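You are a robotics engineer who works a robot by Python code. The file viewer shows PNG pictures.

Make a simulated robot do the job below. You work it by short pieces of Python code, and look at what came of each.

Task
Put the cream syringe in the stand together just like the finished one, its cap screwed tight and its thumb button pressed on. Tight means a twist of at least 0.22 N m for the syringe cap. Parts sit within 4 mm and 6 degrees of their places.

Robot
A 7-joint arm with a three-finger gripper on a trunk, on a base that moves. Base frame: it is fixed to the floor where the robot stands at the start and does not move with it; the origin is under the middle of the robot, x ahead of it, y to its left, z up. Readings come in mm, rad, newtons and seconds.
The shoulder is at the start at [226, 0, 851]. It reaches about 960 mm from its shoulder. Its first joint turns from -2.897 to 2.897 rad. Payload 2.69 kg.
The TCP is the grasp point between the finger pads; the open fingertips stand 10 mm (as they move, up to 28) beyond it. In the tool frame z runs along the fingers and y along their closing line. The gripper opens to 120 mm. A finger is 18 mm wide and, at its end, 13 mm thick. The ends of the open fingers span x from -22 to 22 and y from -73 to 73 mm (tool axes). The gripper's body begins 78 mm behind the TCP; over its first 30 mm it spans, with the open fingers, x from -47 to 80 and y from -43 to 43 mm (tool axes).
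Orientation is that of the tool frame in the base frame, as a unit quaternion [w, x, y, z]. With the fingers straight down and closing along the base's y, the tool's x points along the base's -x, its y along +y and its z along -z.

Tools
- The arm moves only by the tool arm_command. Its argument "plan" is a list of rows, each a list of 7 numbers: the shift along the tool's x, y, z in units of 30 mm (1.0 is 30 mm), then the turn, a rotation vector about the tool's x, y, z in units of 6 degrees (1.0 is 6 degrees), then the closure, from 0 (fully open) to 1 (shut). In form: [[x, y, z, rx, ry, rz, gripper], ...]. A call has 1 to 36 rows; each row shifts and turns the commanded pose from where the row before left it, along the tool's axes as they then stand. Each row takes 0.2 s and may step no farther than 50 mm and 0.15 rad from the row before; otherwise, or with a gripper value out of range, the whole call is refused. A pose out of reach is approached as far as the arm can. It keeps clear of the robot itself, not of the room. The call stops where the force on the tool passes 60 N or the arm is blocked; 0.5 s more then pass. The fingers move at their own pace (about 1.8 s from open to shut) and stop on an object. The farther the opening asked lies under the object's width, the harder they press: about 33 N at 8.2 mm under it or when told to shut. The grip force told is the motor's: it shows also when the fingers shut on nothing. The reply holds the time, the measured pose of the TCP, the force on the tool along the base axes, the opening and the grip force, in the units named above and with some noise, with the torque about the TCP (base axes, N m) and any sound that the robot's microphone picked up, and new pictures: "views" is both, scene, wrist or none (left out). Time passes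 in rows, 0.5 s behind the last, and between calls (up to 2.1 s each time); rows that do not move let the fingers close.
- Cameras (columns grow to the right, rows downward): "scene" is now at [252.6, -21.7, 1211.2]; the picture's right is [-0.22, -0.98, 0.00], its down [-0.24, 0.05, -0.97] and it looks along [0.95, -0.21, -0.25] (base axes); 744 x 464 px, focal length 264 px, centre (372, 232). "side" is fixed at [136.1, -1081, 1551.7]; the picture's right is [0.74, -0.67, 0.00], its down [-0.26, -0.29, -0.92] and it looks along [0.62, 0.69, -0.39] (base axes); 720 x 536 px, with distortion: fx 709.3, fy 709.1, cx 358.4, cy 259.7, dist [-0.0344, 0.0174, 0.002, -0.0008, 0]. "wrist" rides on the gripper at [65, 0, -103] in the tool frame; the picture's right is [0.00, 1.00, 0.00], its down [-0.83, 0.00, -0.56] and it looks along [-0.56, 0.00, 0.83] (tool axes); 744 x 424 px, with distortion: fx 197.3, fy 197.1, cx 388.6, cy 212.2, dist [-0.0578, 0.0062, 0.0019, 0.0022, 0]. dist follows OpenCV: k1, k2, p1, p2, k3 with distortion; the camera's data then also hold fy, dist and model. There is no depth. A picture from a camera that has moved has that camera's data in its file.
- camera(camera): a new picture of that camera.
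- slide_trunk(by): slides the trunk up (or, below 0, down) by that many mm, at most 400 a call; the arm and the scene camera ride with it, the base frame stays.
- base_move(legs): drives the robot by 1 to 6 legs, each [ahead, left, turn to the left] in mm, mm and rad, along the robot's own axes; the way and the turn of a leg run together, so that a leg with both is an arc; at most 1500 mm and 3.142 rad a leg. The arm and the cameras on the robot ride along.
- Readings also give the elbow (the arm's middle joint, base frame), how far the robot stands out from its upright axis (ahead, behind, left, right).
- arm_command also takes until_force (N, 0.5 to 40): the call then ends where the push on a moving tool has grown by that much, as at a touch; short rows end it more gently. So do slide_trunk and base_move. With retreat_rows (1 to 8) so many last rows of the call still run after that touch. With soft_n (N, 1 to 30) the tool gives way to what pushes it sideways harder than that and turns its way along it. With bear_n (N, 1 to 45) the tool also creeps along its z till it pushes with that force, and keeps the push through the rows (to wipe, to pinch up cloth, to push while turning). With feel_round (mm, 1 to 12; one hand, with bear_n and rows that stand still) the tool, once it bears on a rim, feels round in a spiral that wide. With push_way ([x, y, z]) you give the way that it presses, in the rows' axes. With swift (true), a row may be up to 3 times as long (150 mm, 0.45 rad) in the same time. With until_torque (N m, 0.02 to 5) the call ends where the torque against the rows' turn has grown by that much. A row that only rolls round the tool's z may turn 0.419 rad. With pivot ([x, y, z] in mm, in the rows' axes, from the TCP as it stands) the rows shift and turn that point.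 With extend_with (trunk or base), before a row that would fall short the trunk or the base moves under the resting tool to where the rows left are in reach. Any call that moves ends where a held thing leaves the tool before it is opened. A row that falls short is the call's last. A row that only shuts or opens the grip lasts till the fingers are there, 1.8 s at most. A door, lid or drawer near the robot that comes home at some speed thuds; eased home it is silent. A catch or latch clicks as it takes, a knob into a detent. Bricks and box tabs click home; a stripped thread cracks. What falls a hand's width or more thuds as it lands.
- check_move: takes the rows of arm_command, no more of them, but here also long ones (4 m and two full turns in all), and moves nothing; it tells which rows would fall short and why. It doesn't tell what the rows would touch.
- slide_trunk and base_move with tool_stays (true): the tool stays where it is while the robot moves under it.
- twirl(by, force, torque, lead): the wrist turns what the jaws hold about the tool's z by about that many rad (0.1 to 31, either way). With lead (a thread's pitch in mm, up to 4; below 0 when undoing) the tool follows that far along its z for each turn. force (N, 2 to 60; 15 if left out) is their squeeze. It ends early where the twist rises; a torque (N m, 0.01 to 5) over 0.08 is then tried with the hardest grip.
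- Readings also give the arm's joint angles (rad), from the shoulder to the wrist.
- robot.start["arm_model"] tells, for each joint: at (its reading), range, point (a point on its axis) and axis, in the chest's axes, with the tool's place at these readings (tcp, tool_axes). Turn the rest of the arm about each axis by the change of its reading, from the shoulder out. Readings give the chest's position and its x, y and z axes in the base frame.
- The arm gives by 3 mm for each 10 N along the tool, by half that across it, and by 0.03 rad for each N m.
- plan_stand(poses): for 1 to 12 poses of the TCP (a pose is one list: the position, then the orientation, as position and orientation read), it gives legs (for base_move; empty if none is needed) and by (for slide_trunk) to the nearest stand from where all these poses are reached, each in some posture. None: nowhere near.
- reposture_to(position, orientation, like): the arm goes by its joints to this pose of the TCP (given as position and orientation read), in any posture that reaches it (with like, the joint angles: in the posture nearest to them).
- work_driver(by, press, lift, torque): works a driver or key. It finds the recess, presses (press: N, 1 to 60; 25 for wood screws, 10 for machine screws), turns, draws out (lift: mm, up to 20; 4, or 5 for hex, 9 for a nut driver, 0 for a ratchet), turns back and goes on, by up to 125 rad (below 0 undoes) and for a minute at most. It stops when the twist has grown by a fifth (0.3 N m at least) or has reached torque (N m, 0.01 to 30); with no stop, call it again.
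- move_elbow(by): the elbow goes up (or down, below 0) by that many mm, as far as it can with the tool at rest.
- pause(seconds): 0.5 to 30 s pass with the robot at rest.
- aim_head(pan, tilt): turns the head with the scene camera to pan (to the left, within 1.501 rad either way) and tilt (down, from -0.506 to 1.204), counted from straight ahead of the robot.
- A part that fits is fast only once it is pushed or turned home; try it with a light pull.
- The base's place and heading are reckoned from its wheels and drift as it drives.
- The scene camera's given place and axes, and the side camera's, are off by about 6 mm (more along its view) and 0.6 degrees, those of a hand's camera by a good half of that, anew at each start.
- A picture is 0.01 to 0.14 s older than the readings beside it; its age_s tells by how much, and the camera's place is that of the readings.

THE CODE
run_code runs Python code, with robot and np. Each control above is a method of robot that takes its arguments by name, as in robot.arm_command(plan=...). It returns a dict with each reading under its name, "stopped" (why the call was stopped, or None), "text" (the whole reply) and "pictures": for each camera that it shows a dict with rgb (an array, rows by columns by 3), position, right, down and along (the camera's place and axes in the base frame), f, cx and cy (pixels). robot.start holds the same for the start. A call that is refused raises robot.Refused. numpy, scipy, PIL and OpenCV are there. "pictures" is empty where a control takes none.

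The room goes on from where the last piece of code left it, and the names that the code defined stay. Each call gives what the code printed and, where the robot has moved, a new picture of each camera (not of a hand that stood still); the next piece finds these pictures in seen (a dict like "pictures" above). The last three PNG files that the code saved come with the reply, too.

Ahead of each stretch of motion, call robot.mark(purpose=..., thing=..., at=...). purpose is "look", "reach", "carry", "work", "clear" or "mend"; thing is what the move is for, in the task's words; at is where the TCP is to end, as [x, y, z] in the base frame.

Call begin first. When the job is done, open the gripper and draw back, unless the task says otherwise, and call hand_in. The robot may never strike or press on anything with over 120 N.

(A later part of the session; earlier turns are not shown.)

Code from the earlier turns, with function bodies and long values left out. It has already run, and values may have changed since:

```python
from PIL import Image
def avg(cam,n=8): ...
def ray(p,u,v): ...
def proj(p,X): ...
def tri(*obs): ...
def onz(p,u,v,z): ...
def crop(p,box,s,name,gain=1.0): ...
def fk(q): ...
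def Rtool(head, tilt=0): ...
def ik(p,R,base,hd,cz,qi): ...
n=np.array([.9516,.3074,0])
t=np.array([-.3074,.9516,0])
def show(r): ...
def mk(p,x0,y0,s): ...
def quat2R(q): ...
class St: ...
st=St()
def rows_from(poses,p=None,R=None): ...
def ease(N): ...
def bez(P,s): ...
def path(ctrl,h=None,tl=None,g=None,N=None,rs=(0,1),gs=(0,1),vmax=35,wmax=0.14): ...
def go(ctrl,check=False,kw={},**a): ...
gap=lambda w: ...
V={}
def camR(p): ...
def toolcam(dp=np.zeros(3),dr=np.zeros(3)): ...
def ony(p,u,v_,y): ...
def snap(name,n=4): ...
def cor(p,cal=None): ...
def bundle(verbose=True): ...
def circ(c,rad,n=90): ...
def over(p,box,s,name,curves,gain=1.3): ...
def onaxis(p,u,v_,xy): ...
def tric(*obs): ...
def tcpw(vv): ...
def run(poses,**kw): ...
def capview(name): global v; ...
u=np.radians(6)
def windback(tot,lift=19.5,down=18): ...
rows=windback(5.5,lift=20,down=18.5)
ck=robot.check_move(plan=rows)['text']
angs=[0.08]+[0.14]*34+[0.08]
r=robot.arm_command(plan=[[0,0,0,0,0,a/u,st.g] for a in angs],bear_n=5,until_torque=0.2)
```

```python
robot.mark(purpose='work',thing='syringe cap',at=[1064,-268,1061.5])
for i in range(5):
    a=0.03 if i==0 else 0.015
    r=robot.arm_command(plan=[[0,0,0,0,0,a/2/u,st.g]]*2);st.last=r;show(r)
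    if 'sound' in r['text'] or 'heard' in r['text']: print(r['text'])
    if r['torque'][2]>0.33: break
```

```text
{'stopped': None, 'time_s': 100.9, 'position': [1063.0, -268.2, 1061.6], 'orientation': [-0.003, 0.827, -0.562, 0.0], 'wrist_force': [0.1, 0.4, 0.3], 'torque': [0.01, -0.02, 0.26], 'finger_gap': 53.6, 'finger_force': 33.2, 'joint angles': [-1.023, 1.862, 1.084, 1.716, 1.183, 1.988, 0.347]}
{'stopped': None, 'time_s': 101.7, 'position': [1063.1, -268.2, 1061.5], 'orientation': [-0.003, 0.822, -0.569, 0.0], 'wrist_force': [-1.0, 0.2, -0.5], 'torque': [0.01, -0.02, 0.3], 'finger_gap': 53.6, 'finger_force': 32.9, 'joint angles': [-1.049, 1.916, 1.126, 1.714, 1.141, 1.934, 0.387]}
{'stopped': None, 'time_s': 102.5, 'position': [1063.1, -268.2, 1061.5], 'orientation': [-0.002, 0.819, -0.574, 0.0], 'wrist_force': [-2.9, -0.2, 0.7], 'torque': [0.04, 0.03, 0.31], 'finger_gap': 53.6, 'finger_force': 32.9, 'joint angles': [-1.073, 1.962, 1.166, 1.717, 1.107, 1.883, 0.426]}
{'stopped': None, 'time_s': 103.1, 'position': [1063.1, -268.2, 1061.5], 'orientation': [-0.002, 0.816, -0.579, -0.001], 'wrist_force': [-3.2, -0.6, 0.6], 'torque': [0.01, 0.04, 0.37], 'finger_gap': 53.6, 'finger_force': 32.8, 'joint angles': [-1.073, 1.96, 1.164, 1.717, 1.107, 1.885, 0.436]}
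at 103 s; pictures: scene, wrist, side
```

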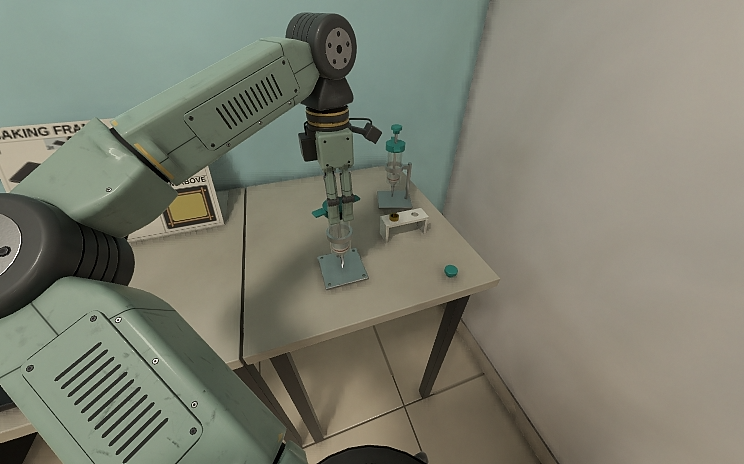

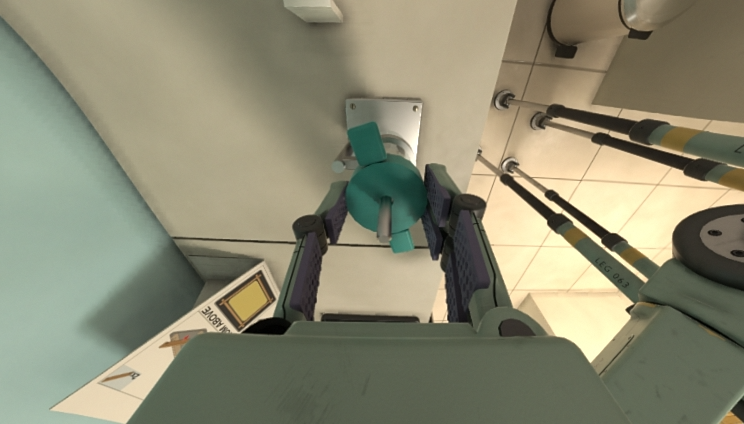

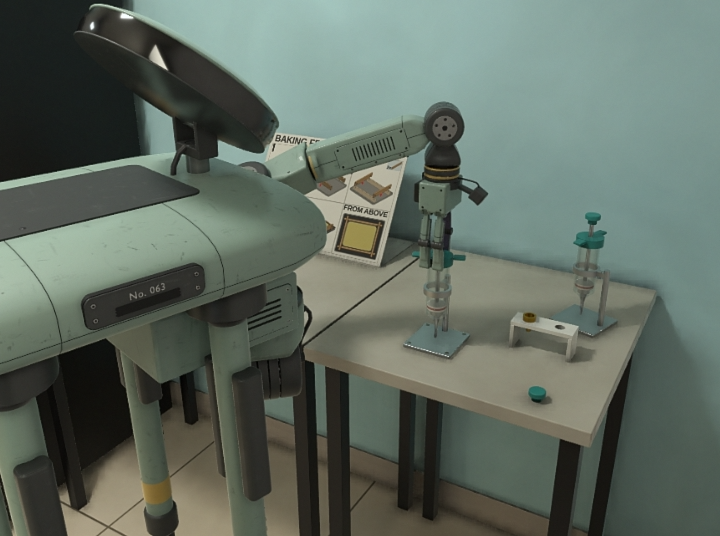

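```python
robot.mark(purpose='clear',thing='syringe cap',at=[1063,-268,1061.5])
r=robot.arm_command(plan=[[0,0,0,0,0,0,gap(66)]]);st.last=r;show(r)
v=snap('cap13',4);print(tcpw(v))
st.p=np.array([1063.4,-268.1,1061.5]);st.R=quat2R(r['orientation']);st.g=gap(66);st.t=0;st.h=360+np.degrees(np.arctan2(st.R[1,0],st.R[0,0]));print(st.h)
bx,by=1045.8,-518.6
ctrl=[[1063.4,-268.1,1135],[1058,-380,1120],[bx,by,1090],[bx,by,990],[bx,by,893.5]]
A=dict(h=378,g=gap(46),rs=(0.25,.85),gs=(.35,.7),vmax=38,wmax=0.148)
out,_=path(ctrl,**A);print(np.array([o[0] for o in out]).round())
ck=robot.check_move(plan=rows_from(out))['text'];print(ck)
if 'every row is in reach' in ck:
    robot.mark(purpose='reach',thing='thumb button',at=[bx,by,893.5])
    r=go(ctrl,**A)
    v=snap('but0');P_=tcpw(v);print(P_)
    over(v['w'],(310,130,470,260),7,'a.png',[circ([*P_[:2],878],15.5)],1.2);crop(v['s'],(500,340,580,420),10,'b.png',1.5);crop(V['cap13']['w'],(290,110,490,270),5,'c.png',1.2)
```

```text
{'stopped': None, 'time_s': 103.9, 'position': [1065.1, -267.7, 1059.9], 'orientation': [-0.001, 0.813, -0.583, -0.001], 'wrist_force': [-0.7, 0.0, 0.1], 'torque': [0.02, 0.01, -0.04], 'finger_gap': 65.6, 'finger_force': 0.1, 'joint angles': [-1.07, 1.958, 1.164, 1.714, 1.11, 1.887, 0.447]}
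[1063.9 -268.7 1061.4]
288.7116364294179
[[1063. -268. 1065.]
 [1063. -270. 1077.]
 [1063. -281. 1092.]
 [1062. -301. 1103.]
 [1060. -323. 1107.]
 [1059. -346. 1107.]
 [1057. -369. 1104.]
 [1056. -391. 1099.]
 [1054. -413. 1091.]
 [1053. -434. 1081.]
 [1051. -453. 1069.]
 [1050. -470. 1054.]
 [1049. -486. 1036.]
 [1048. -498. 1017.]
 [1047. -507.  996.]
 [1046. -513.  974.]
 [1046. -516.  951.]
 [1046. -518.  928.]
 [1046. -519.  909.]
 [1046. -519.  897.]
 [1046. -519.  894.]]
every row is in reach
{'stopped': None, 'time_s': 108.4, 'position': [1044.9, -518.2, 892.7], 'orientation': [-0.001, 0.988, 0.154, -0.001], 'wrist_force': [0.4, -0.7, -0.7], 'torque': [0.01, -0.01, 0.01], 'finger_gap': 45.9, 'finger_force': 0.0, 'joint angles': [-0.536, 1.868, 1.504, 1.883, 1.267, 1.543, -1.662]}
rows 21 err [-0.9  0.4 -0.8] [ 0.1   0.13 -0.28]
[1043.9 -517.7  892.2]
at 108 s; pictures: scene, wrist, side, a.png, b.png, c.png
```

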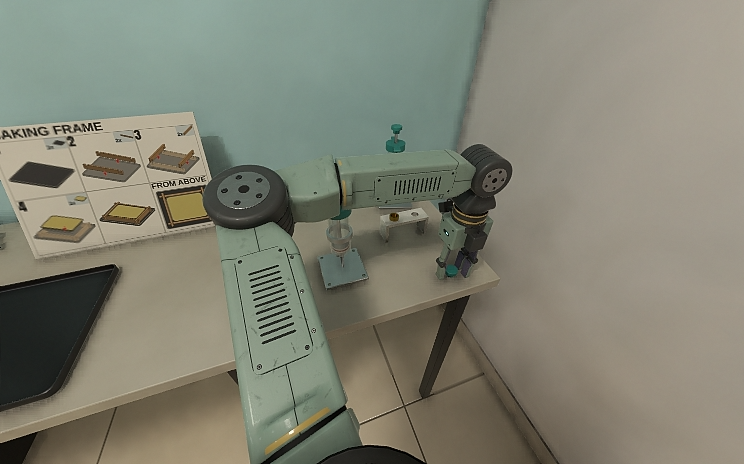

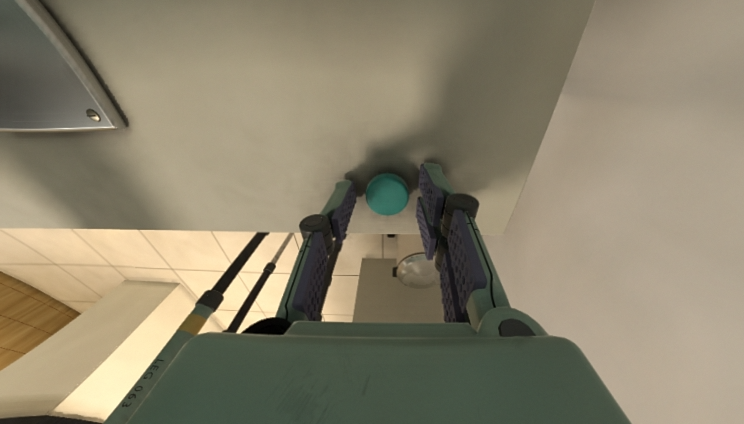

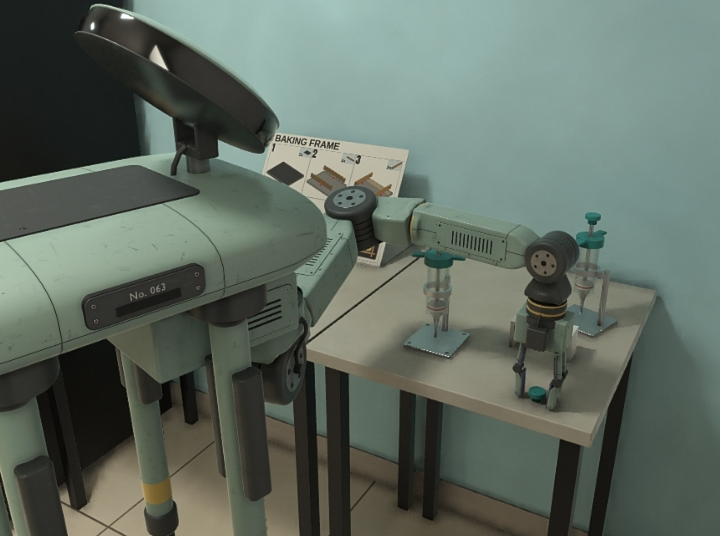

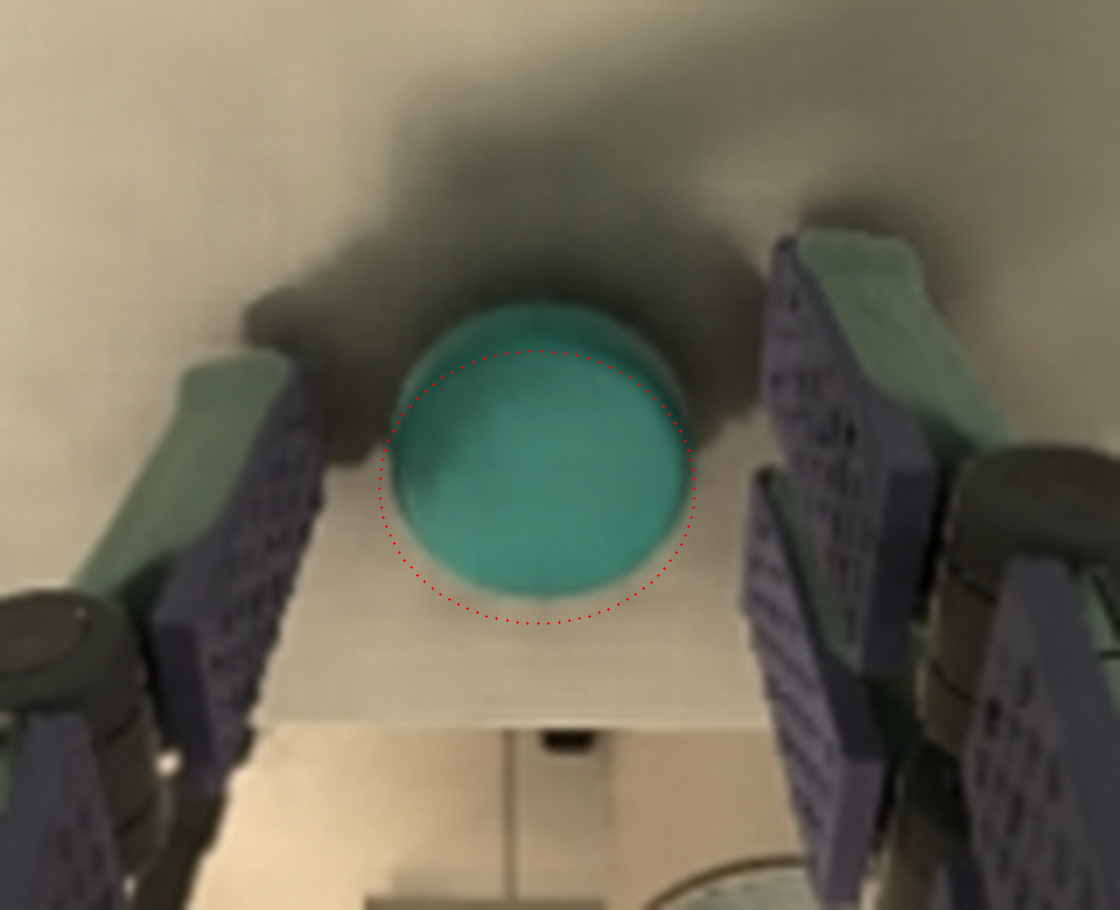

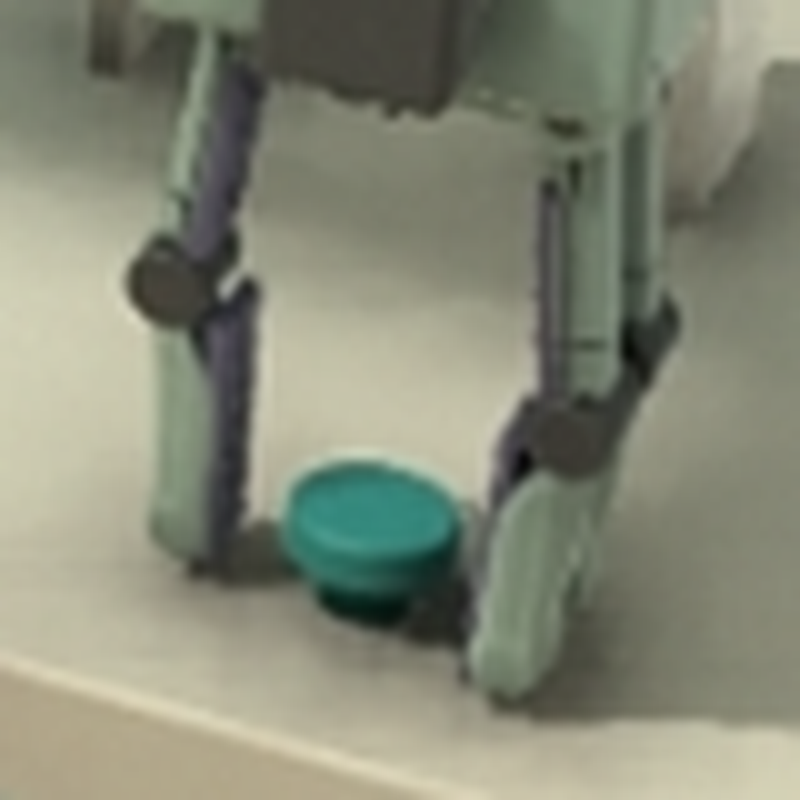

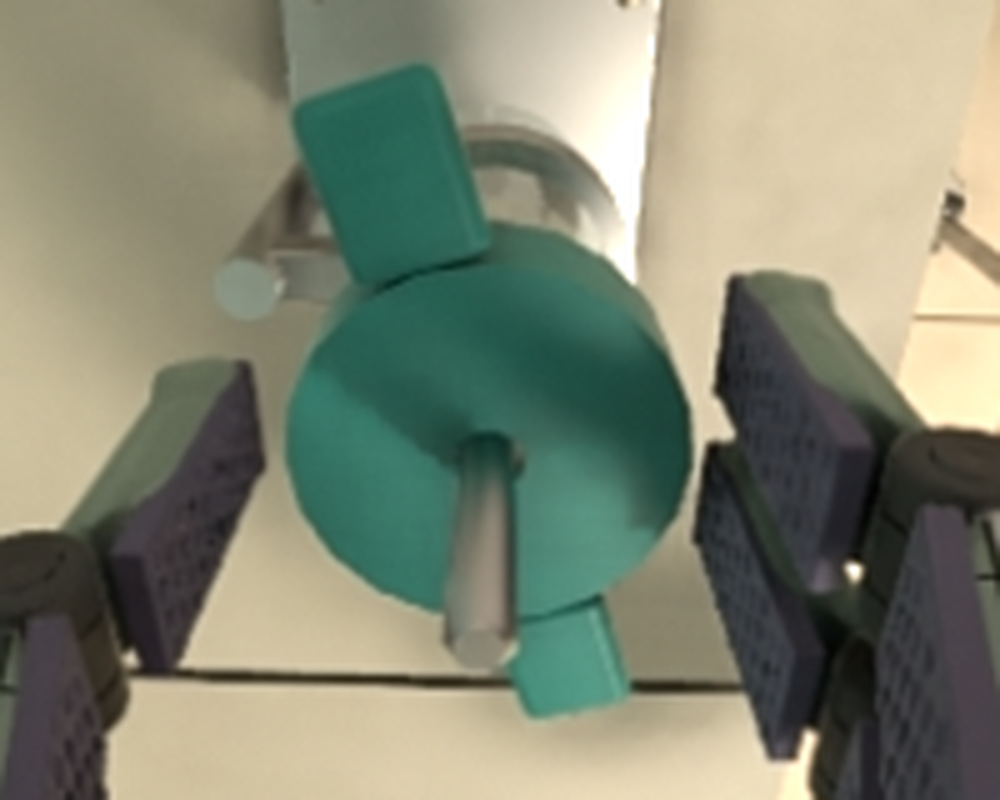

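```python
r=go([st.p+1.7*n-0.2*t],g=gap(18),N=1)
v=snap('but1',2);crop(v['w'],(310,130,470,260),7,'z.png',1.2)
if 26<r['finger_gap']<34:
    x,y,_=st.p;T=[1065.6,-268.9,1127]
    ctrl=[[x,y,1040],[x+3,y+40,1150],[1060,-350,1165],[T[0],T[1]-8,1155],T]
    A=dict(g=gap(10),gs=(0,.1),vmax=36)
    out,_=path(ctrl,**A);print(np.array([o[0] for o in out]).round())
    ck=robot.check_move(plan=rows_from(out))['text'];print(ck)
    if 'every row is in reach' in ck:
        robot.mark(purpose='carry',thing='thumb button',at=[1065,-268.5,1120])
        r=go(ctrl,**A)
        v=snap('but2',8);P_=tcpw(v);print(P_)
        cs=[circ(P_-[0,0,15],15),circ([*P_[:2],1048.5],27.5),circ([*P_[:2],1048.5],4.6,30)]
        over(v['w'],(330,120,450,230),9,'a.png',cs,1.2);crop(v['s'],(410,205,470,285),13,'b.png',1.4);crop(v['c'],(305,155,365,230),13,'c.png',1.4)
```

```text
{'stopped': None, 'time_s': 109.2, 'position': [1046.8, -519.2, 892.3], 'orientation': [-0.001, 0.988, 0.154, -0.001], 'wrist_force': [0.3, 0.4, -0.4], 'torque': [0.0, 0.01, 0.0], 'finger_gap': 29.1, 'finger_force': 21.1, 'joint angles': [-0.536, 1.866, 1.506, 1.878, 1.267, 1.545, -1.656]}
rows 1 err [-0.7 -0.9 -1.2] [ 0.1   0.13 -0.28]
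[[1047. -518.  899.]
 [1048. -518.  917.]
 [1048. -516.  947.]
 [1048. -511.  982.]
 [1049. -502. 1016.]
 [1050. -488. 1049.]
 [1051. -469. 1079.]
 [1053. -445. 1105.]
 [1055. -416. 1125.]
 [1057. -384. 1139.]
 [1060. -350. 1147.]
 [1063. -314. 1149.]
 [1065. -286. 1142.]
 [1066. -272. 1132.]
 [1066. -269. 1127.]]
every row is in reach
{'stopped': None, 'time_s': 112.5, 'position': [1066.4, -268.5, 1125.9], 'orientation': [-0.001, 0.988, 0.154, -0.001], 'wrist_force': [-0.2, -0.1, -0.2], 'torque': [0.03, 0.0, -0.01], 'finger_gap': 29.1, 'finger_force': 31.5, 'joint angles': [-1.016, 2.04, 1.103, 1.55, 1.061, 1.998, -1.068]}
rows 15 err [ 0.8  0.4 -1.1] [ 0.1   0.13 -0.28]
[1064.8 -267.3 1126.9]
at 113 s; pictures: scene, wrist, side, a.png, b.png, c.png
```

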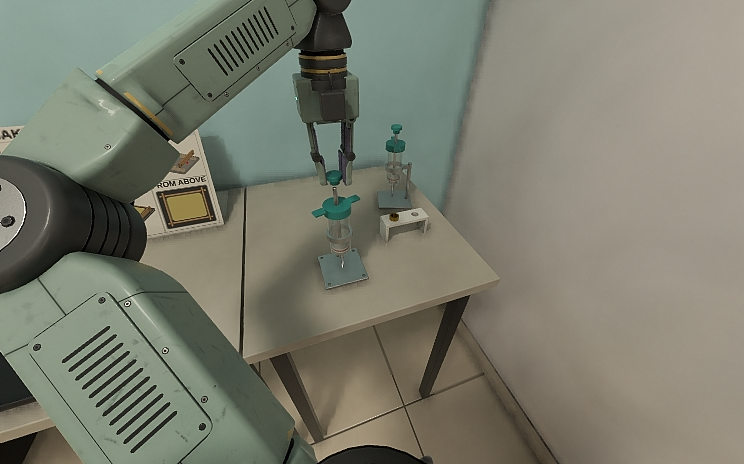

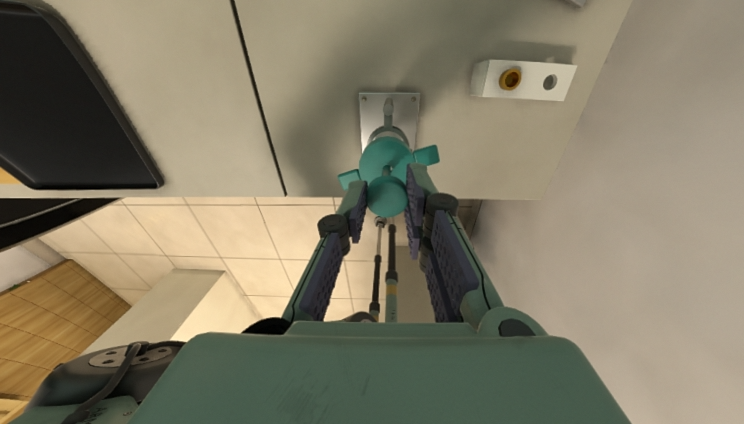

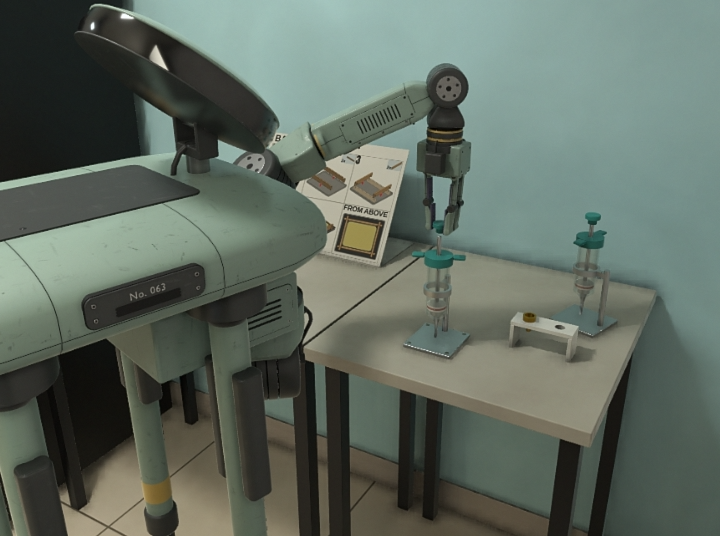

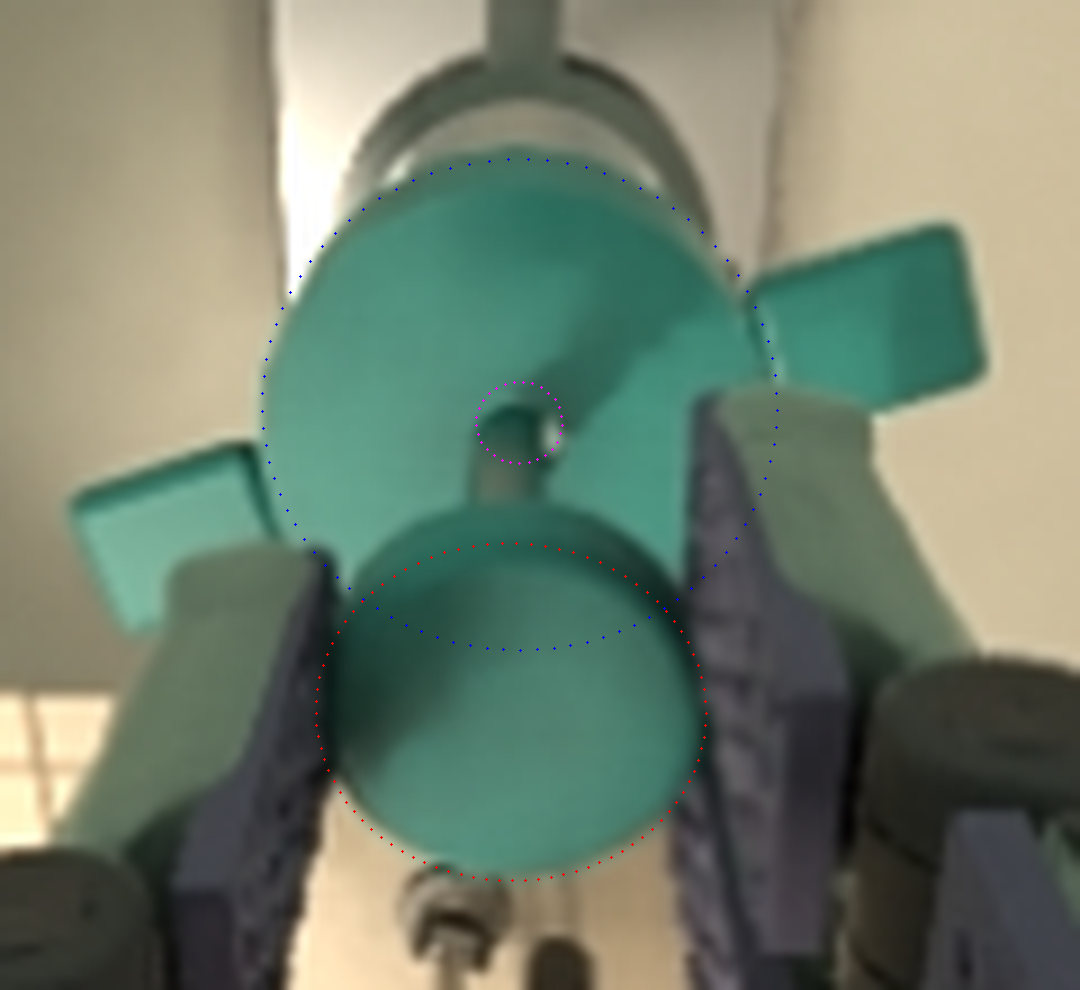

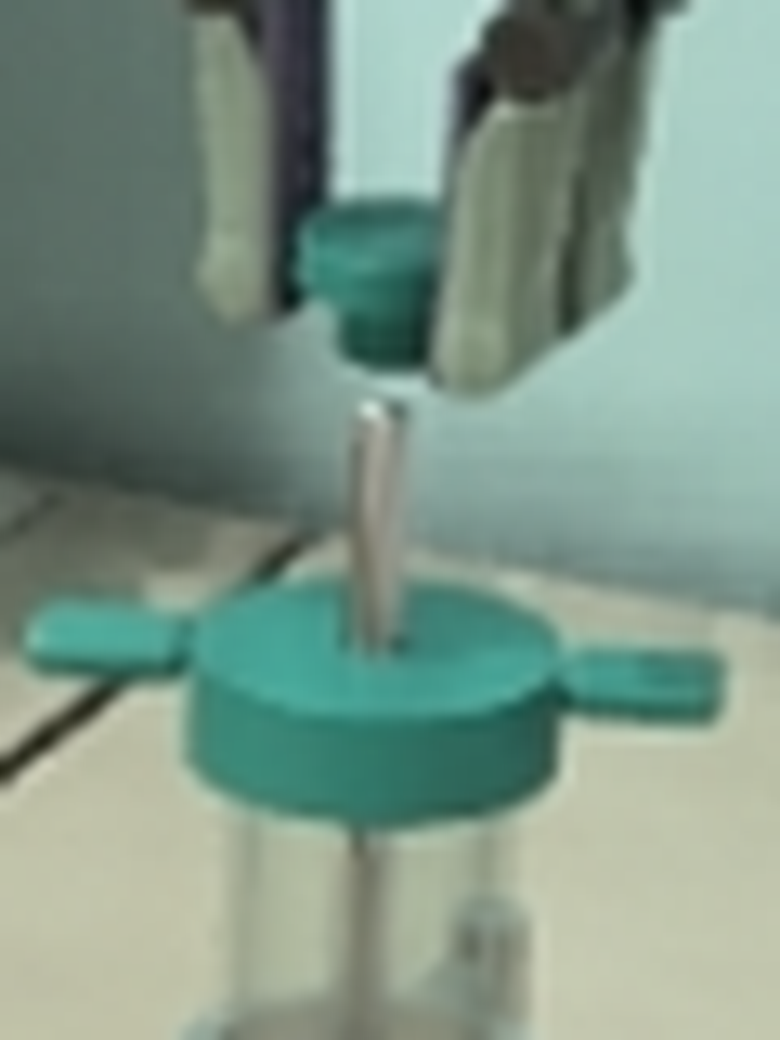

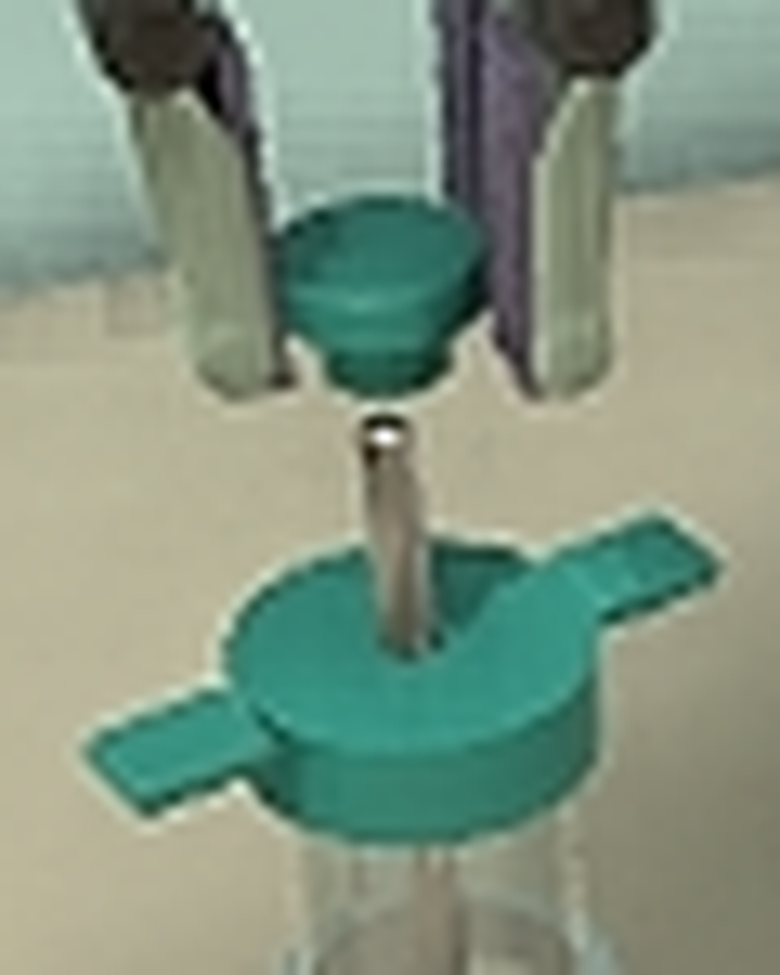

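```python
b=st.p[:2]+[-2.2,0.9]
poses=[(np.array([*b,z]),st.R,st.g) for z in [1125,1123,1121,1119,1117,1115,1113,1111,1109]]
robot.mark(purpose='carry',thing='thumb button',at=[float(b[0]),float(b[1]),1112])
r=run(poses,until_force=6)
def butview(name):
    global v
    v=snap(name,8);P_=tcpw(v);print(P_)
    cs=[circ(P_-[0,0,15],15),circ([*P_[:2],1048.5],27.5),circ([*P_[:2],1048.5],4.6,30)]
    over(v['w'],(330,120,450,230),8,'a.png',cs,1.2);crop(v['s'],(410,205,470,285),13,'b.png',1.4);crop(v['c'],(305,155,365,230),13,'c.png',1.4)
butview('but3')
```

```text
time_s: 114.6
position: [1064.4, -267.7, 1108.8]
orientation: [-0.001, 0.988, 0.154, 0.0]
wrist_force: [1.0, -0.9, 2.5]
torque: [0.0, 0.0, 0.0]
finger_gap: 29.1
finger_force: 31.2
joint angles: [-1.037, 2.016, 1.11, 1.604, 1.07, 1.97, -1.084]
elbow: [808.7, -64.9, 1186.4]
joints allow a turn about the tool's z of: [4.014, -1.92]
trunk travel left (down, up): [-597.0, 16.0]
robot x, y, heading: [394.4, -320.7, 0.001]
stands out: [755.0, 306.0, 329.0, 306.0]
chest position: [521.1, -320.7, 1020.3]
chest axes: [[1.0, 0.001, 0.0003], [-0.001, 1.0, 0.0001], [-0.0003, -0.0001, 1.0]]
head pan, tilt: [-0.03, 0.7]
[1062.7 -267.1 1109.2]
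at 115 s; pictures: scene, wrist, side, a.png, b.png, c.png
```

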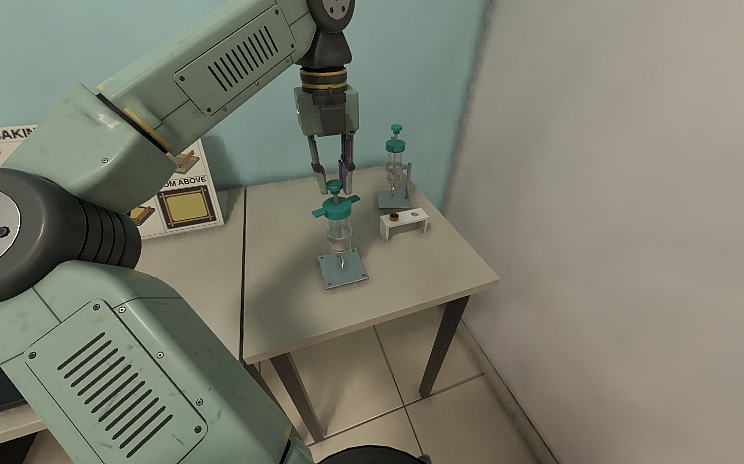

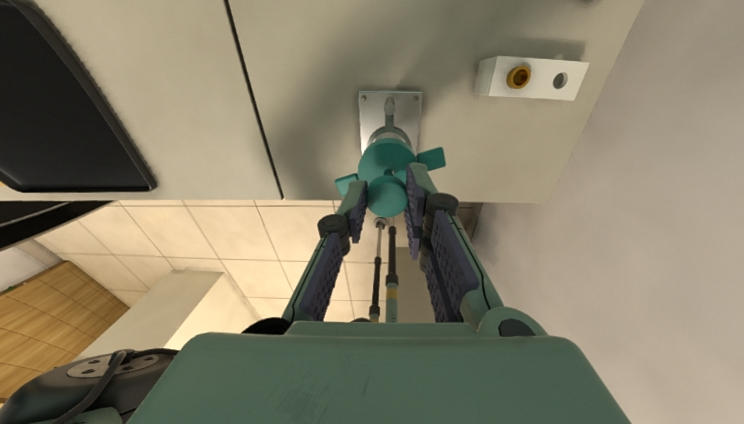

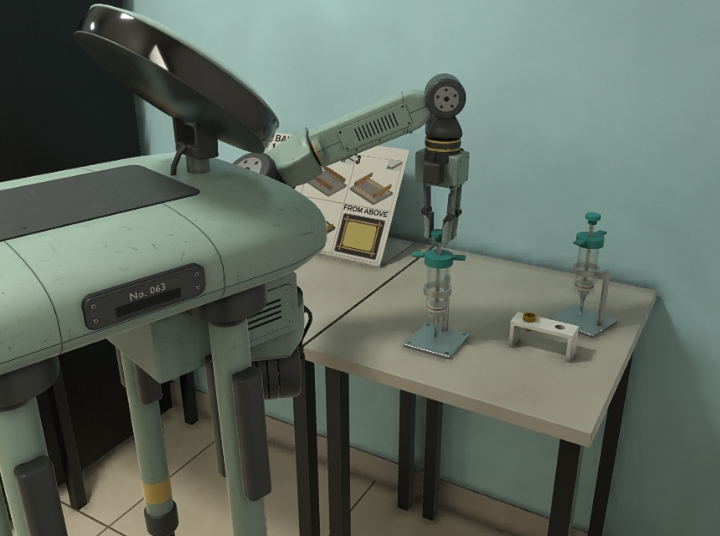

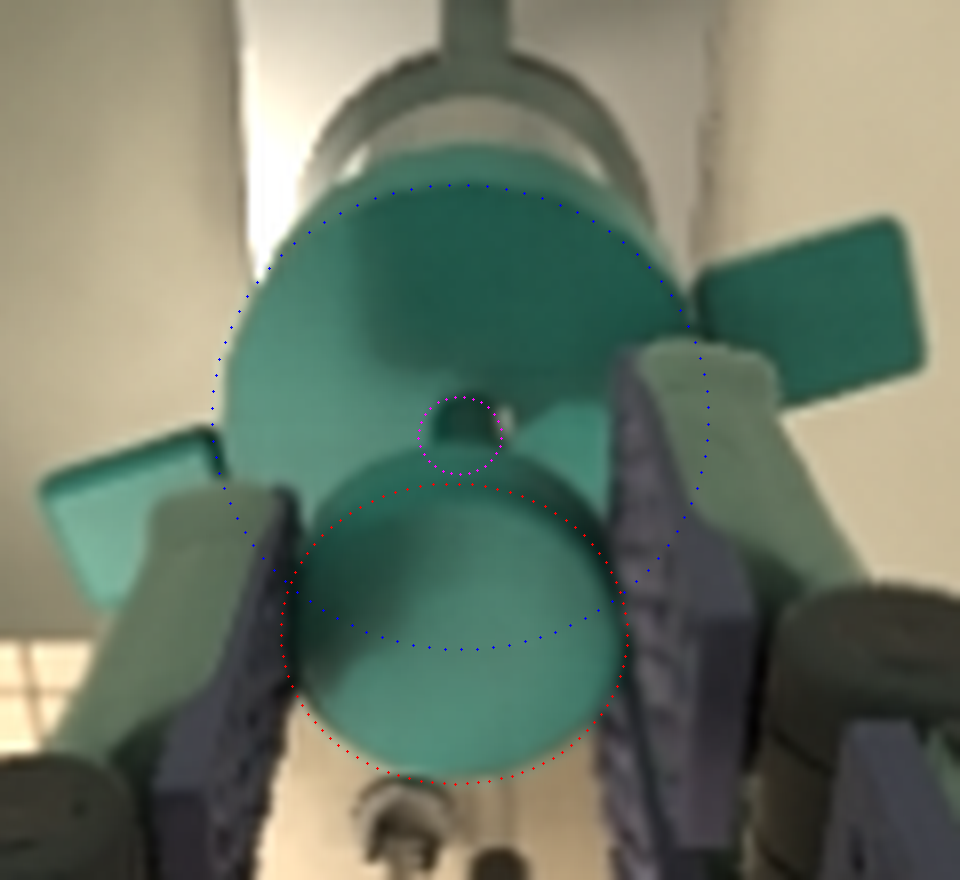

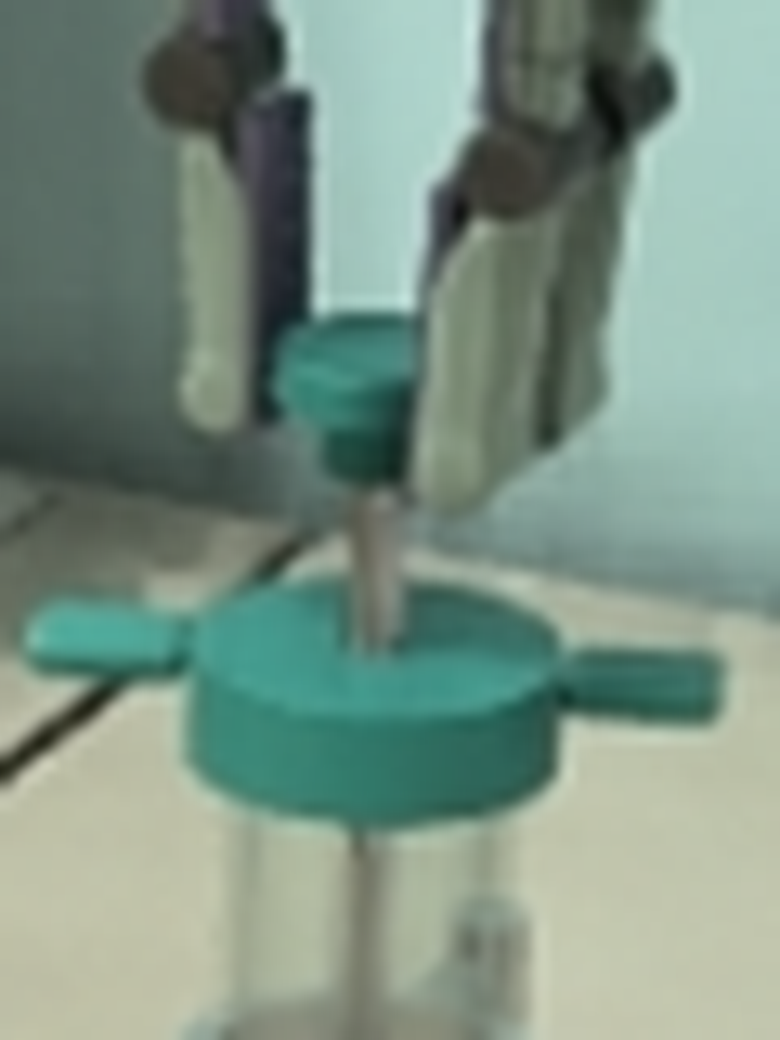

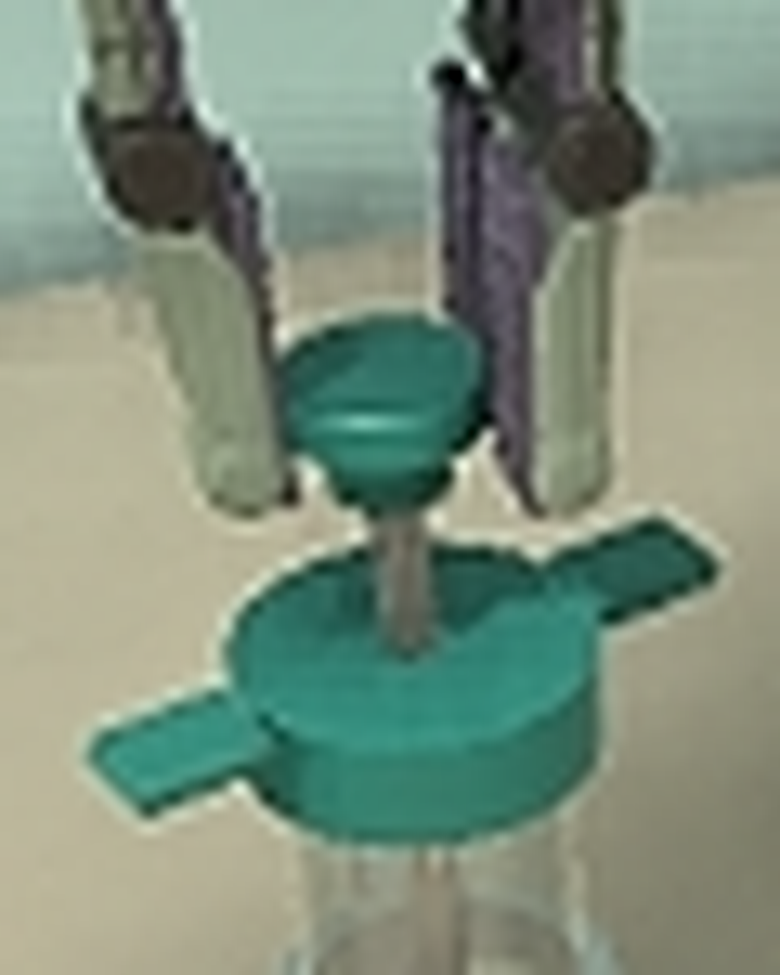

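```python
st.p=poses[-1][0]
robot.mark(purpose='work',thing='thumb button',at=[1063.5,-268,1107])
b=st.p[:2]+[0.3,-0.3]
poses=[(np.array([*b,z]),st.R,st.g) for z in np.arange(1108,1094,-1.2)]
r=run(poses,until_force=26)
butview('but4')
```

```text
time_s: 117.4
position: [1064.9, -268.1, 1109.5]
orientation: [-0.001, 0.988, 0.154, 0.0]
wrist_force: [1.2, -0.5, 4.3]
torque: [0.0, -0.01, 0.02]
finger_gap: 29.1
finger_force: 31.3
joint angles: [-1.035, 2.016, 1.114, 1.602, 1.07, 1.967, -1.082]
elbow: [809.4, -62.0, 1190.5]
joints allow a turn about the tool's z of: [4.014, -1.92]
trunk travel left (down, up): [-598.0, 15.0]
robot x, y, heading: [394.4, -320.7, 0.001]
stands out: [756.0, 306.0, 328.0, 306.0]
chest position: [520.2, -320.4, 1019.7]
chest axes: [[1.0, 0.001, 0.0006], [-0.001, 1.0, 0.0], [-0.0006, 0.0, 1.0]]
head pan, tilt: [-0.03, 0.7]
heard: snap
stopped in row 11: the force on the tool changed by as much as was asked; the commanded pose now lies on the row's line, as far along as the tool got
[1062.4 -268.7 1109.1]
at 117 s; pictures: scene, wrist, side, a.png, b.png, c.png
```

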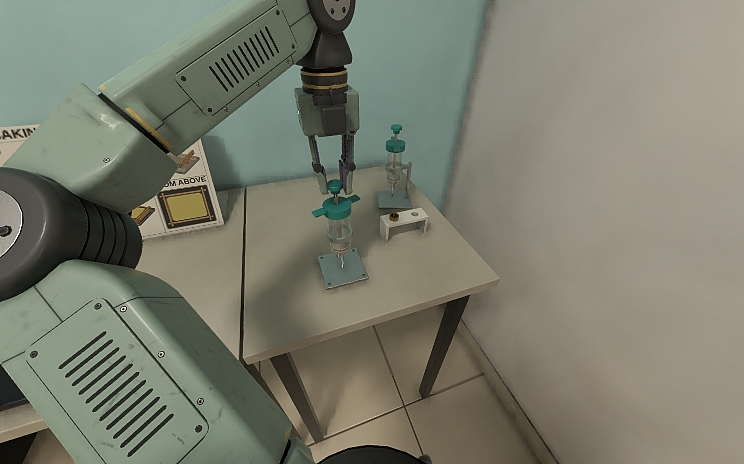

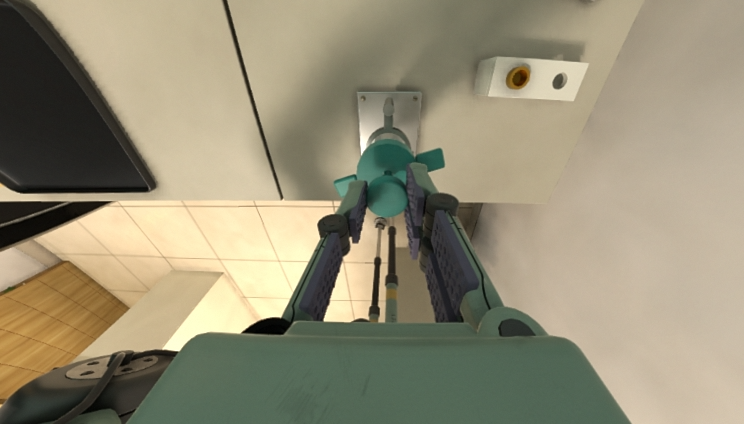

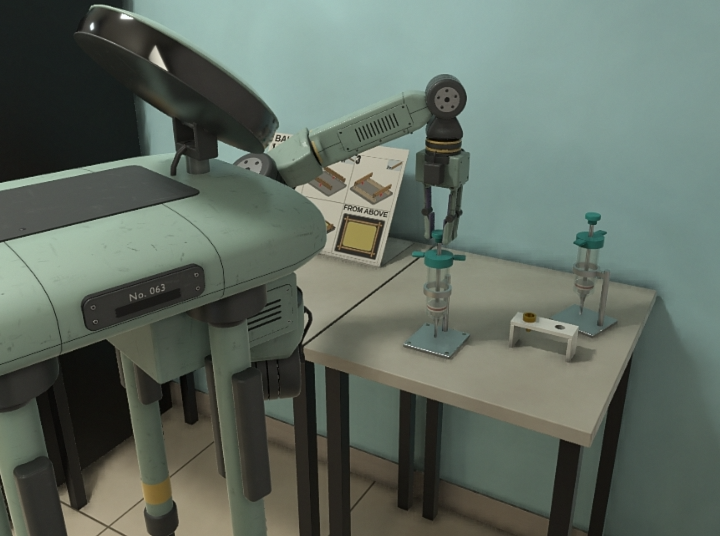

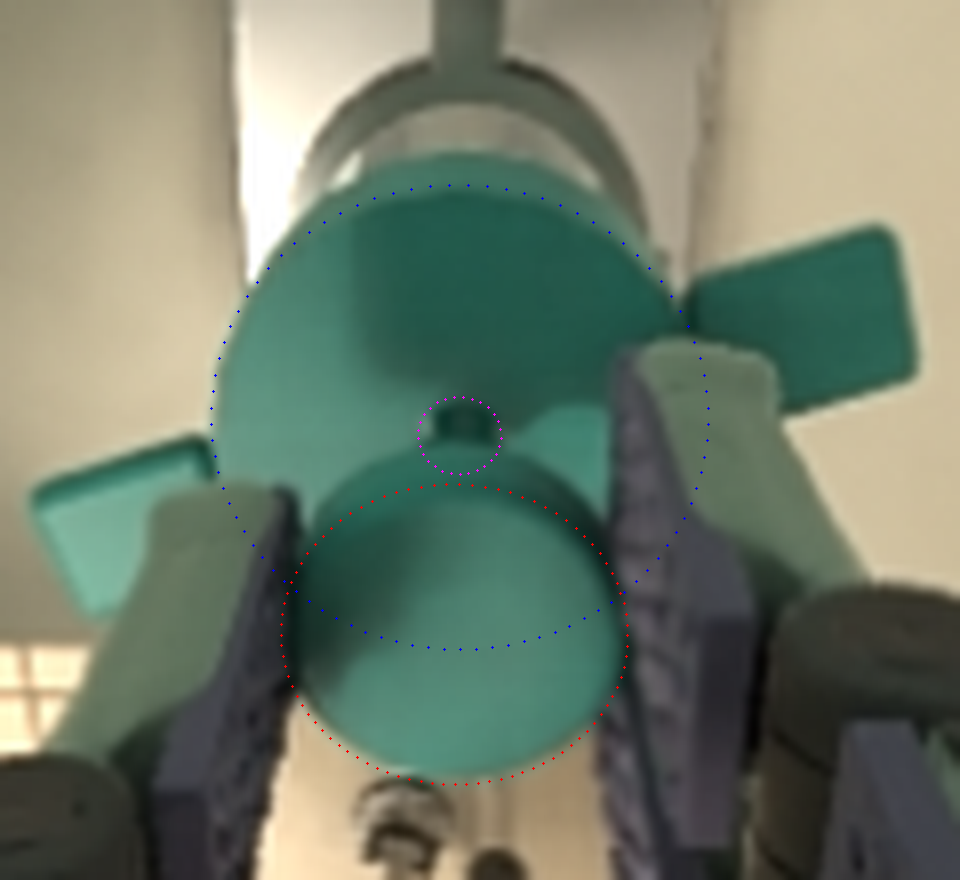

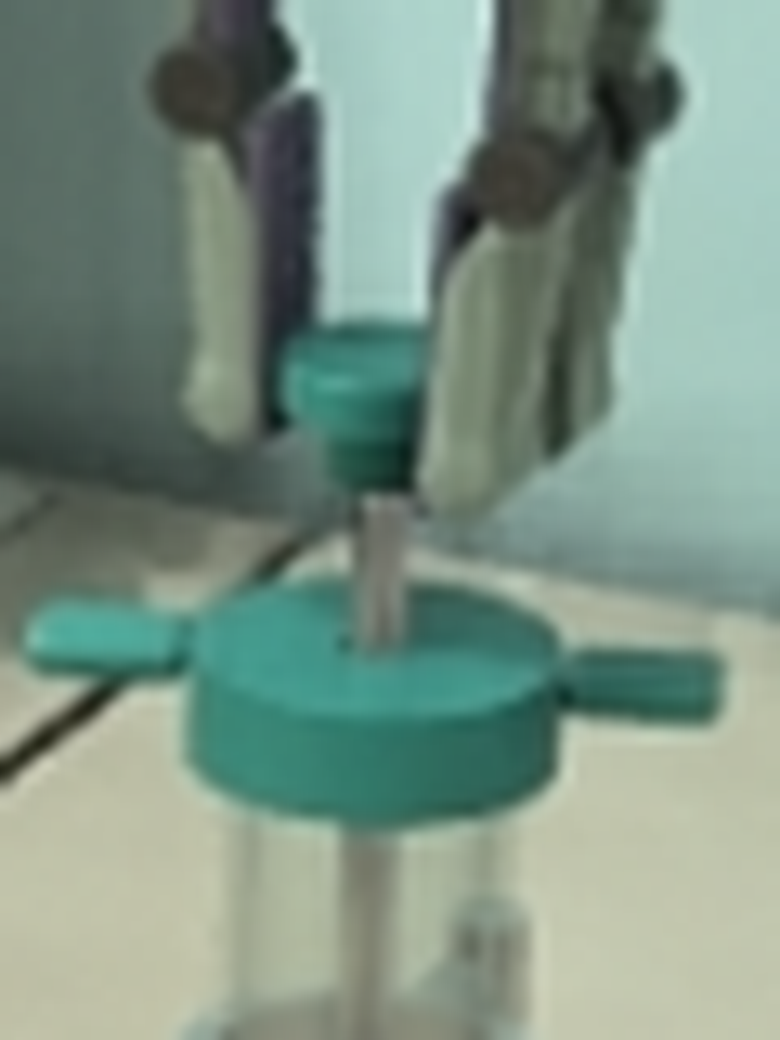

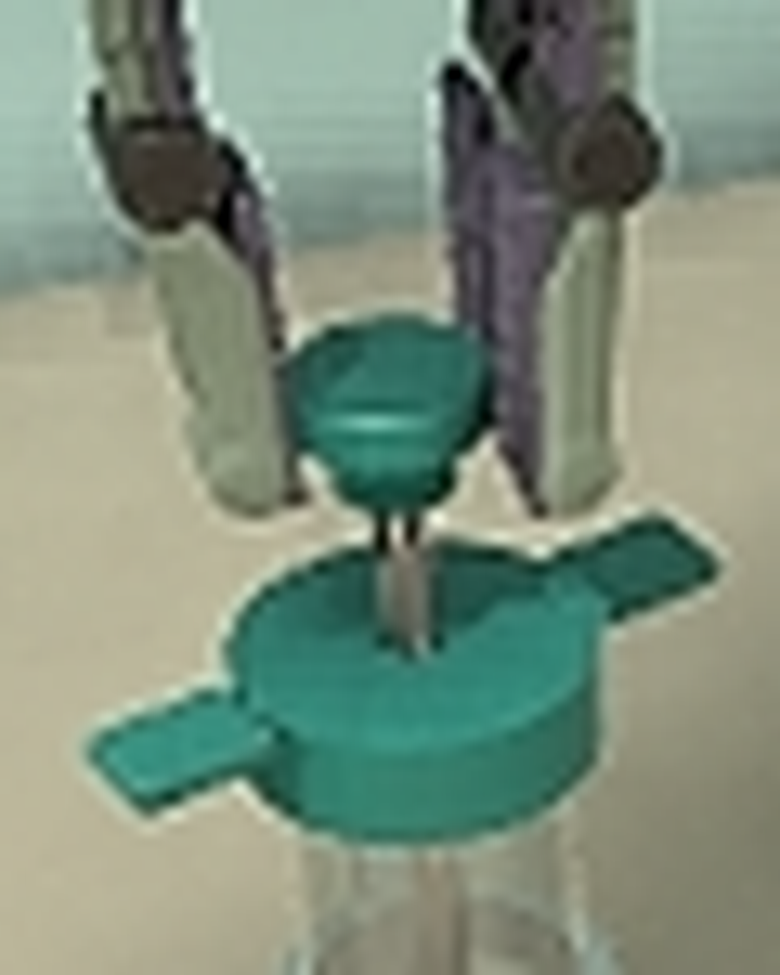

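```python
robot.mark(purpose='work',thing='thumb button',at=[1064,-268,1114])
r=robot.arm_command(plan=[[0,0,-2.2/30,0,0,0,st.g]]*3);st.last=r;print(r['text'])
v=snap('but5',8)
def cr(p,box,s,g=1.4):
    im=Image.fromarray(np.clip(p['rgb']*g,0,255).astype(np.uint8)).crop(box);return np.array(im.resize((im.width*s,im.height*s),Image.LANCZOS))
Image.fromarray(np.hstack([cr(V[k]['s'],(410,220,470,345),8) for k in('but4','but5')])).save('a.png')
```

```text
time_s: 118.4
position: [1064.6, -267.9, 1114.2]
orientation: [-0.001, 0.988, 0.154, -0.001]
wrist_force: [-0.5, -0.3, -0.1]
torque: [0.0, 0.01, 0.02]
finger_gap: 29.1
finger_force: 31.2
joint angles: [-1.033, 2.023, 1.11, 1.59, 1.065, 1.976, -1.079]
elbow: [810.4, -62.0, 1192.3]
joints allow a turn about the tool's z of: [4.014, -1.92]
trunk travel left (down, up): [-598.0, 15.0]
robot x, y, heading: [394.4, -320.7, 0.001]
stands out: [756.0, 306.0, 327.0, 306.0]
chest position: [520.6, -320.4, 1020.0]
chest axes: [[1.0, 0.001, 0.0], [-0.001, 1.0, 0.0], [0.0, 0.0, 1.0]]
head pan, tilt: [-0.03, 0.7]
at 118 s; pictures: scene, wrist, side, a.png
```

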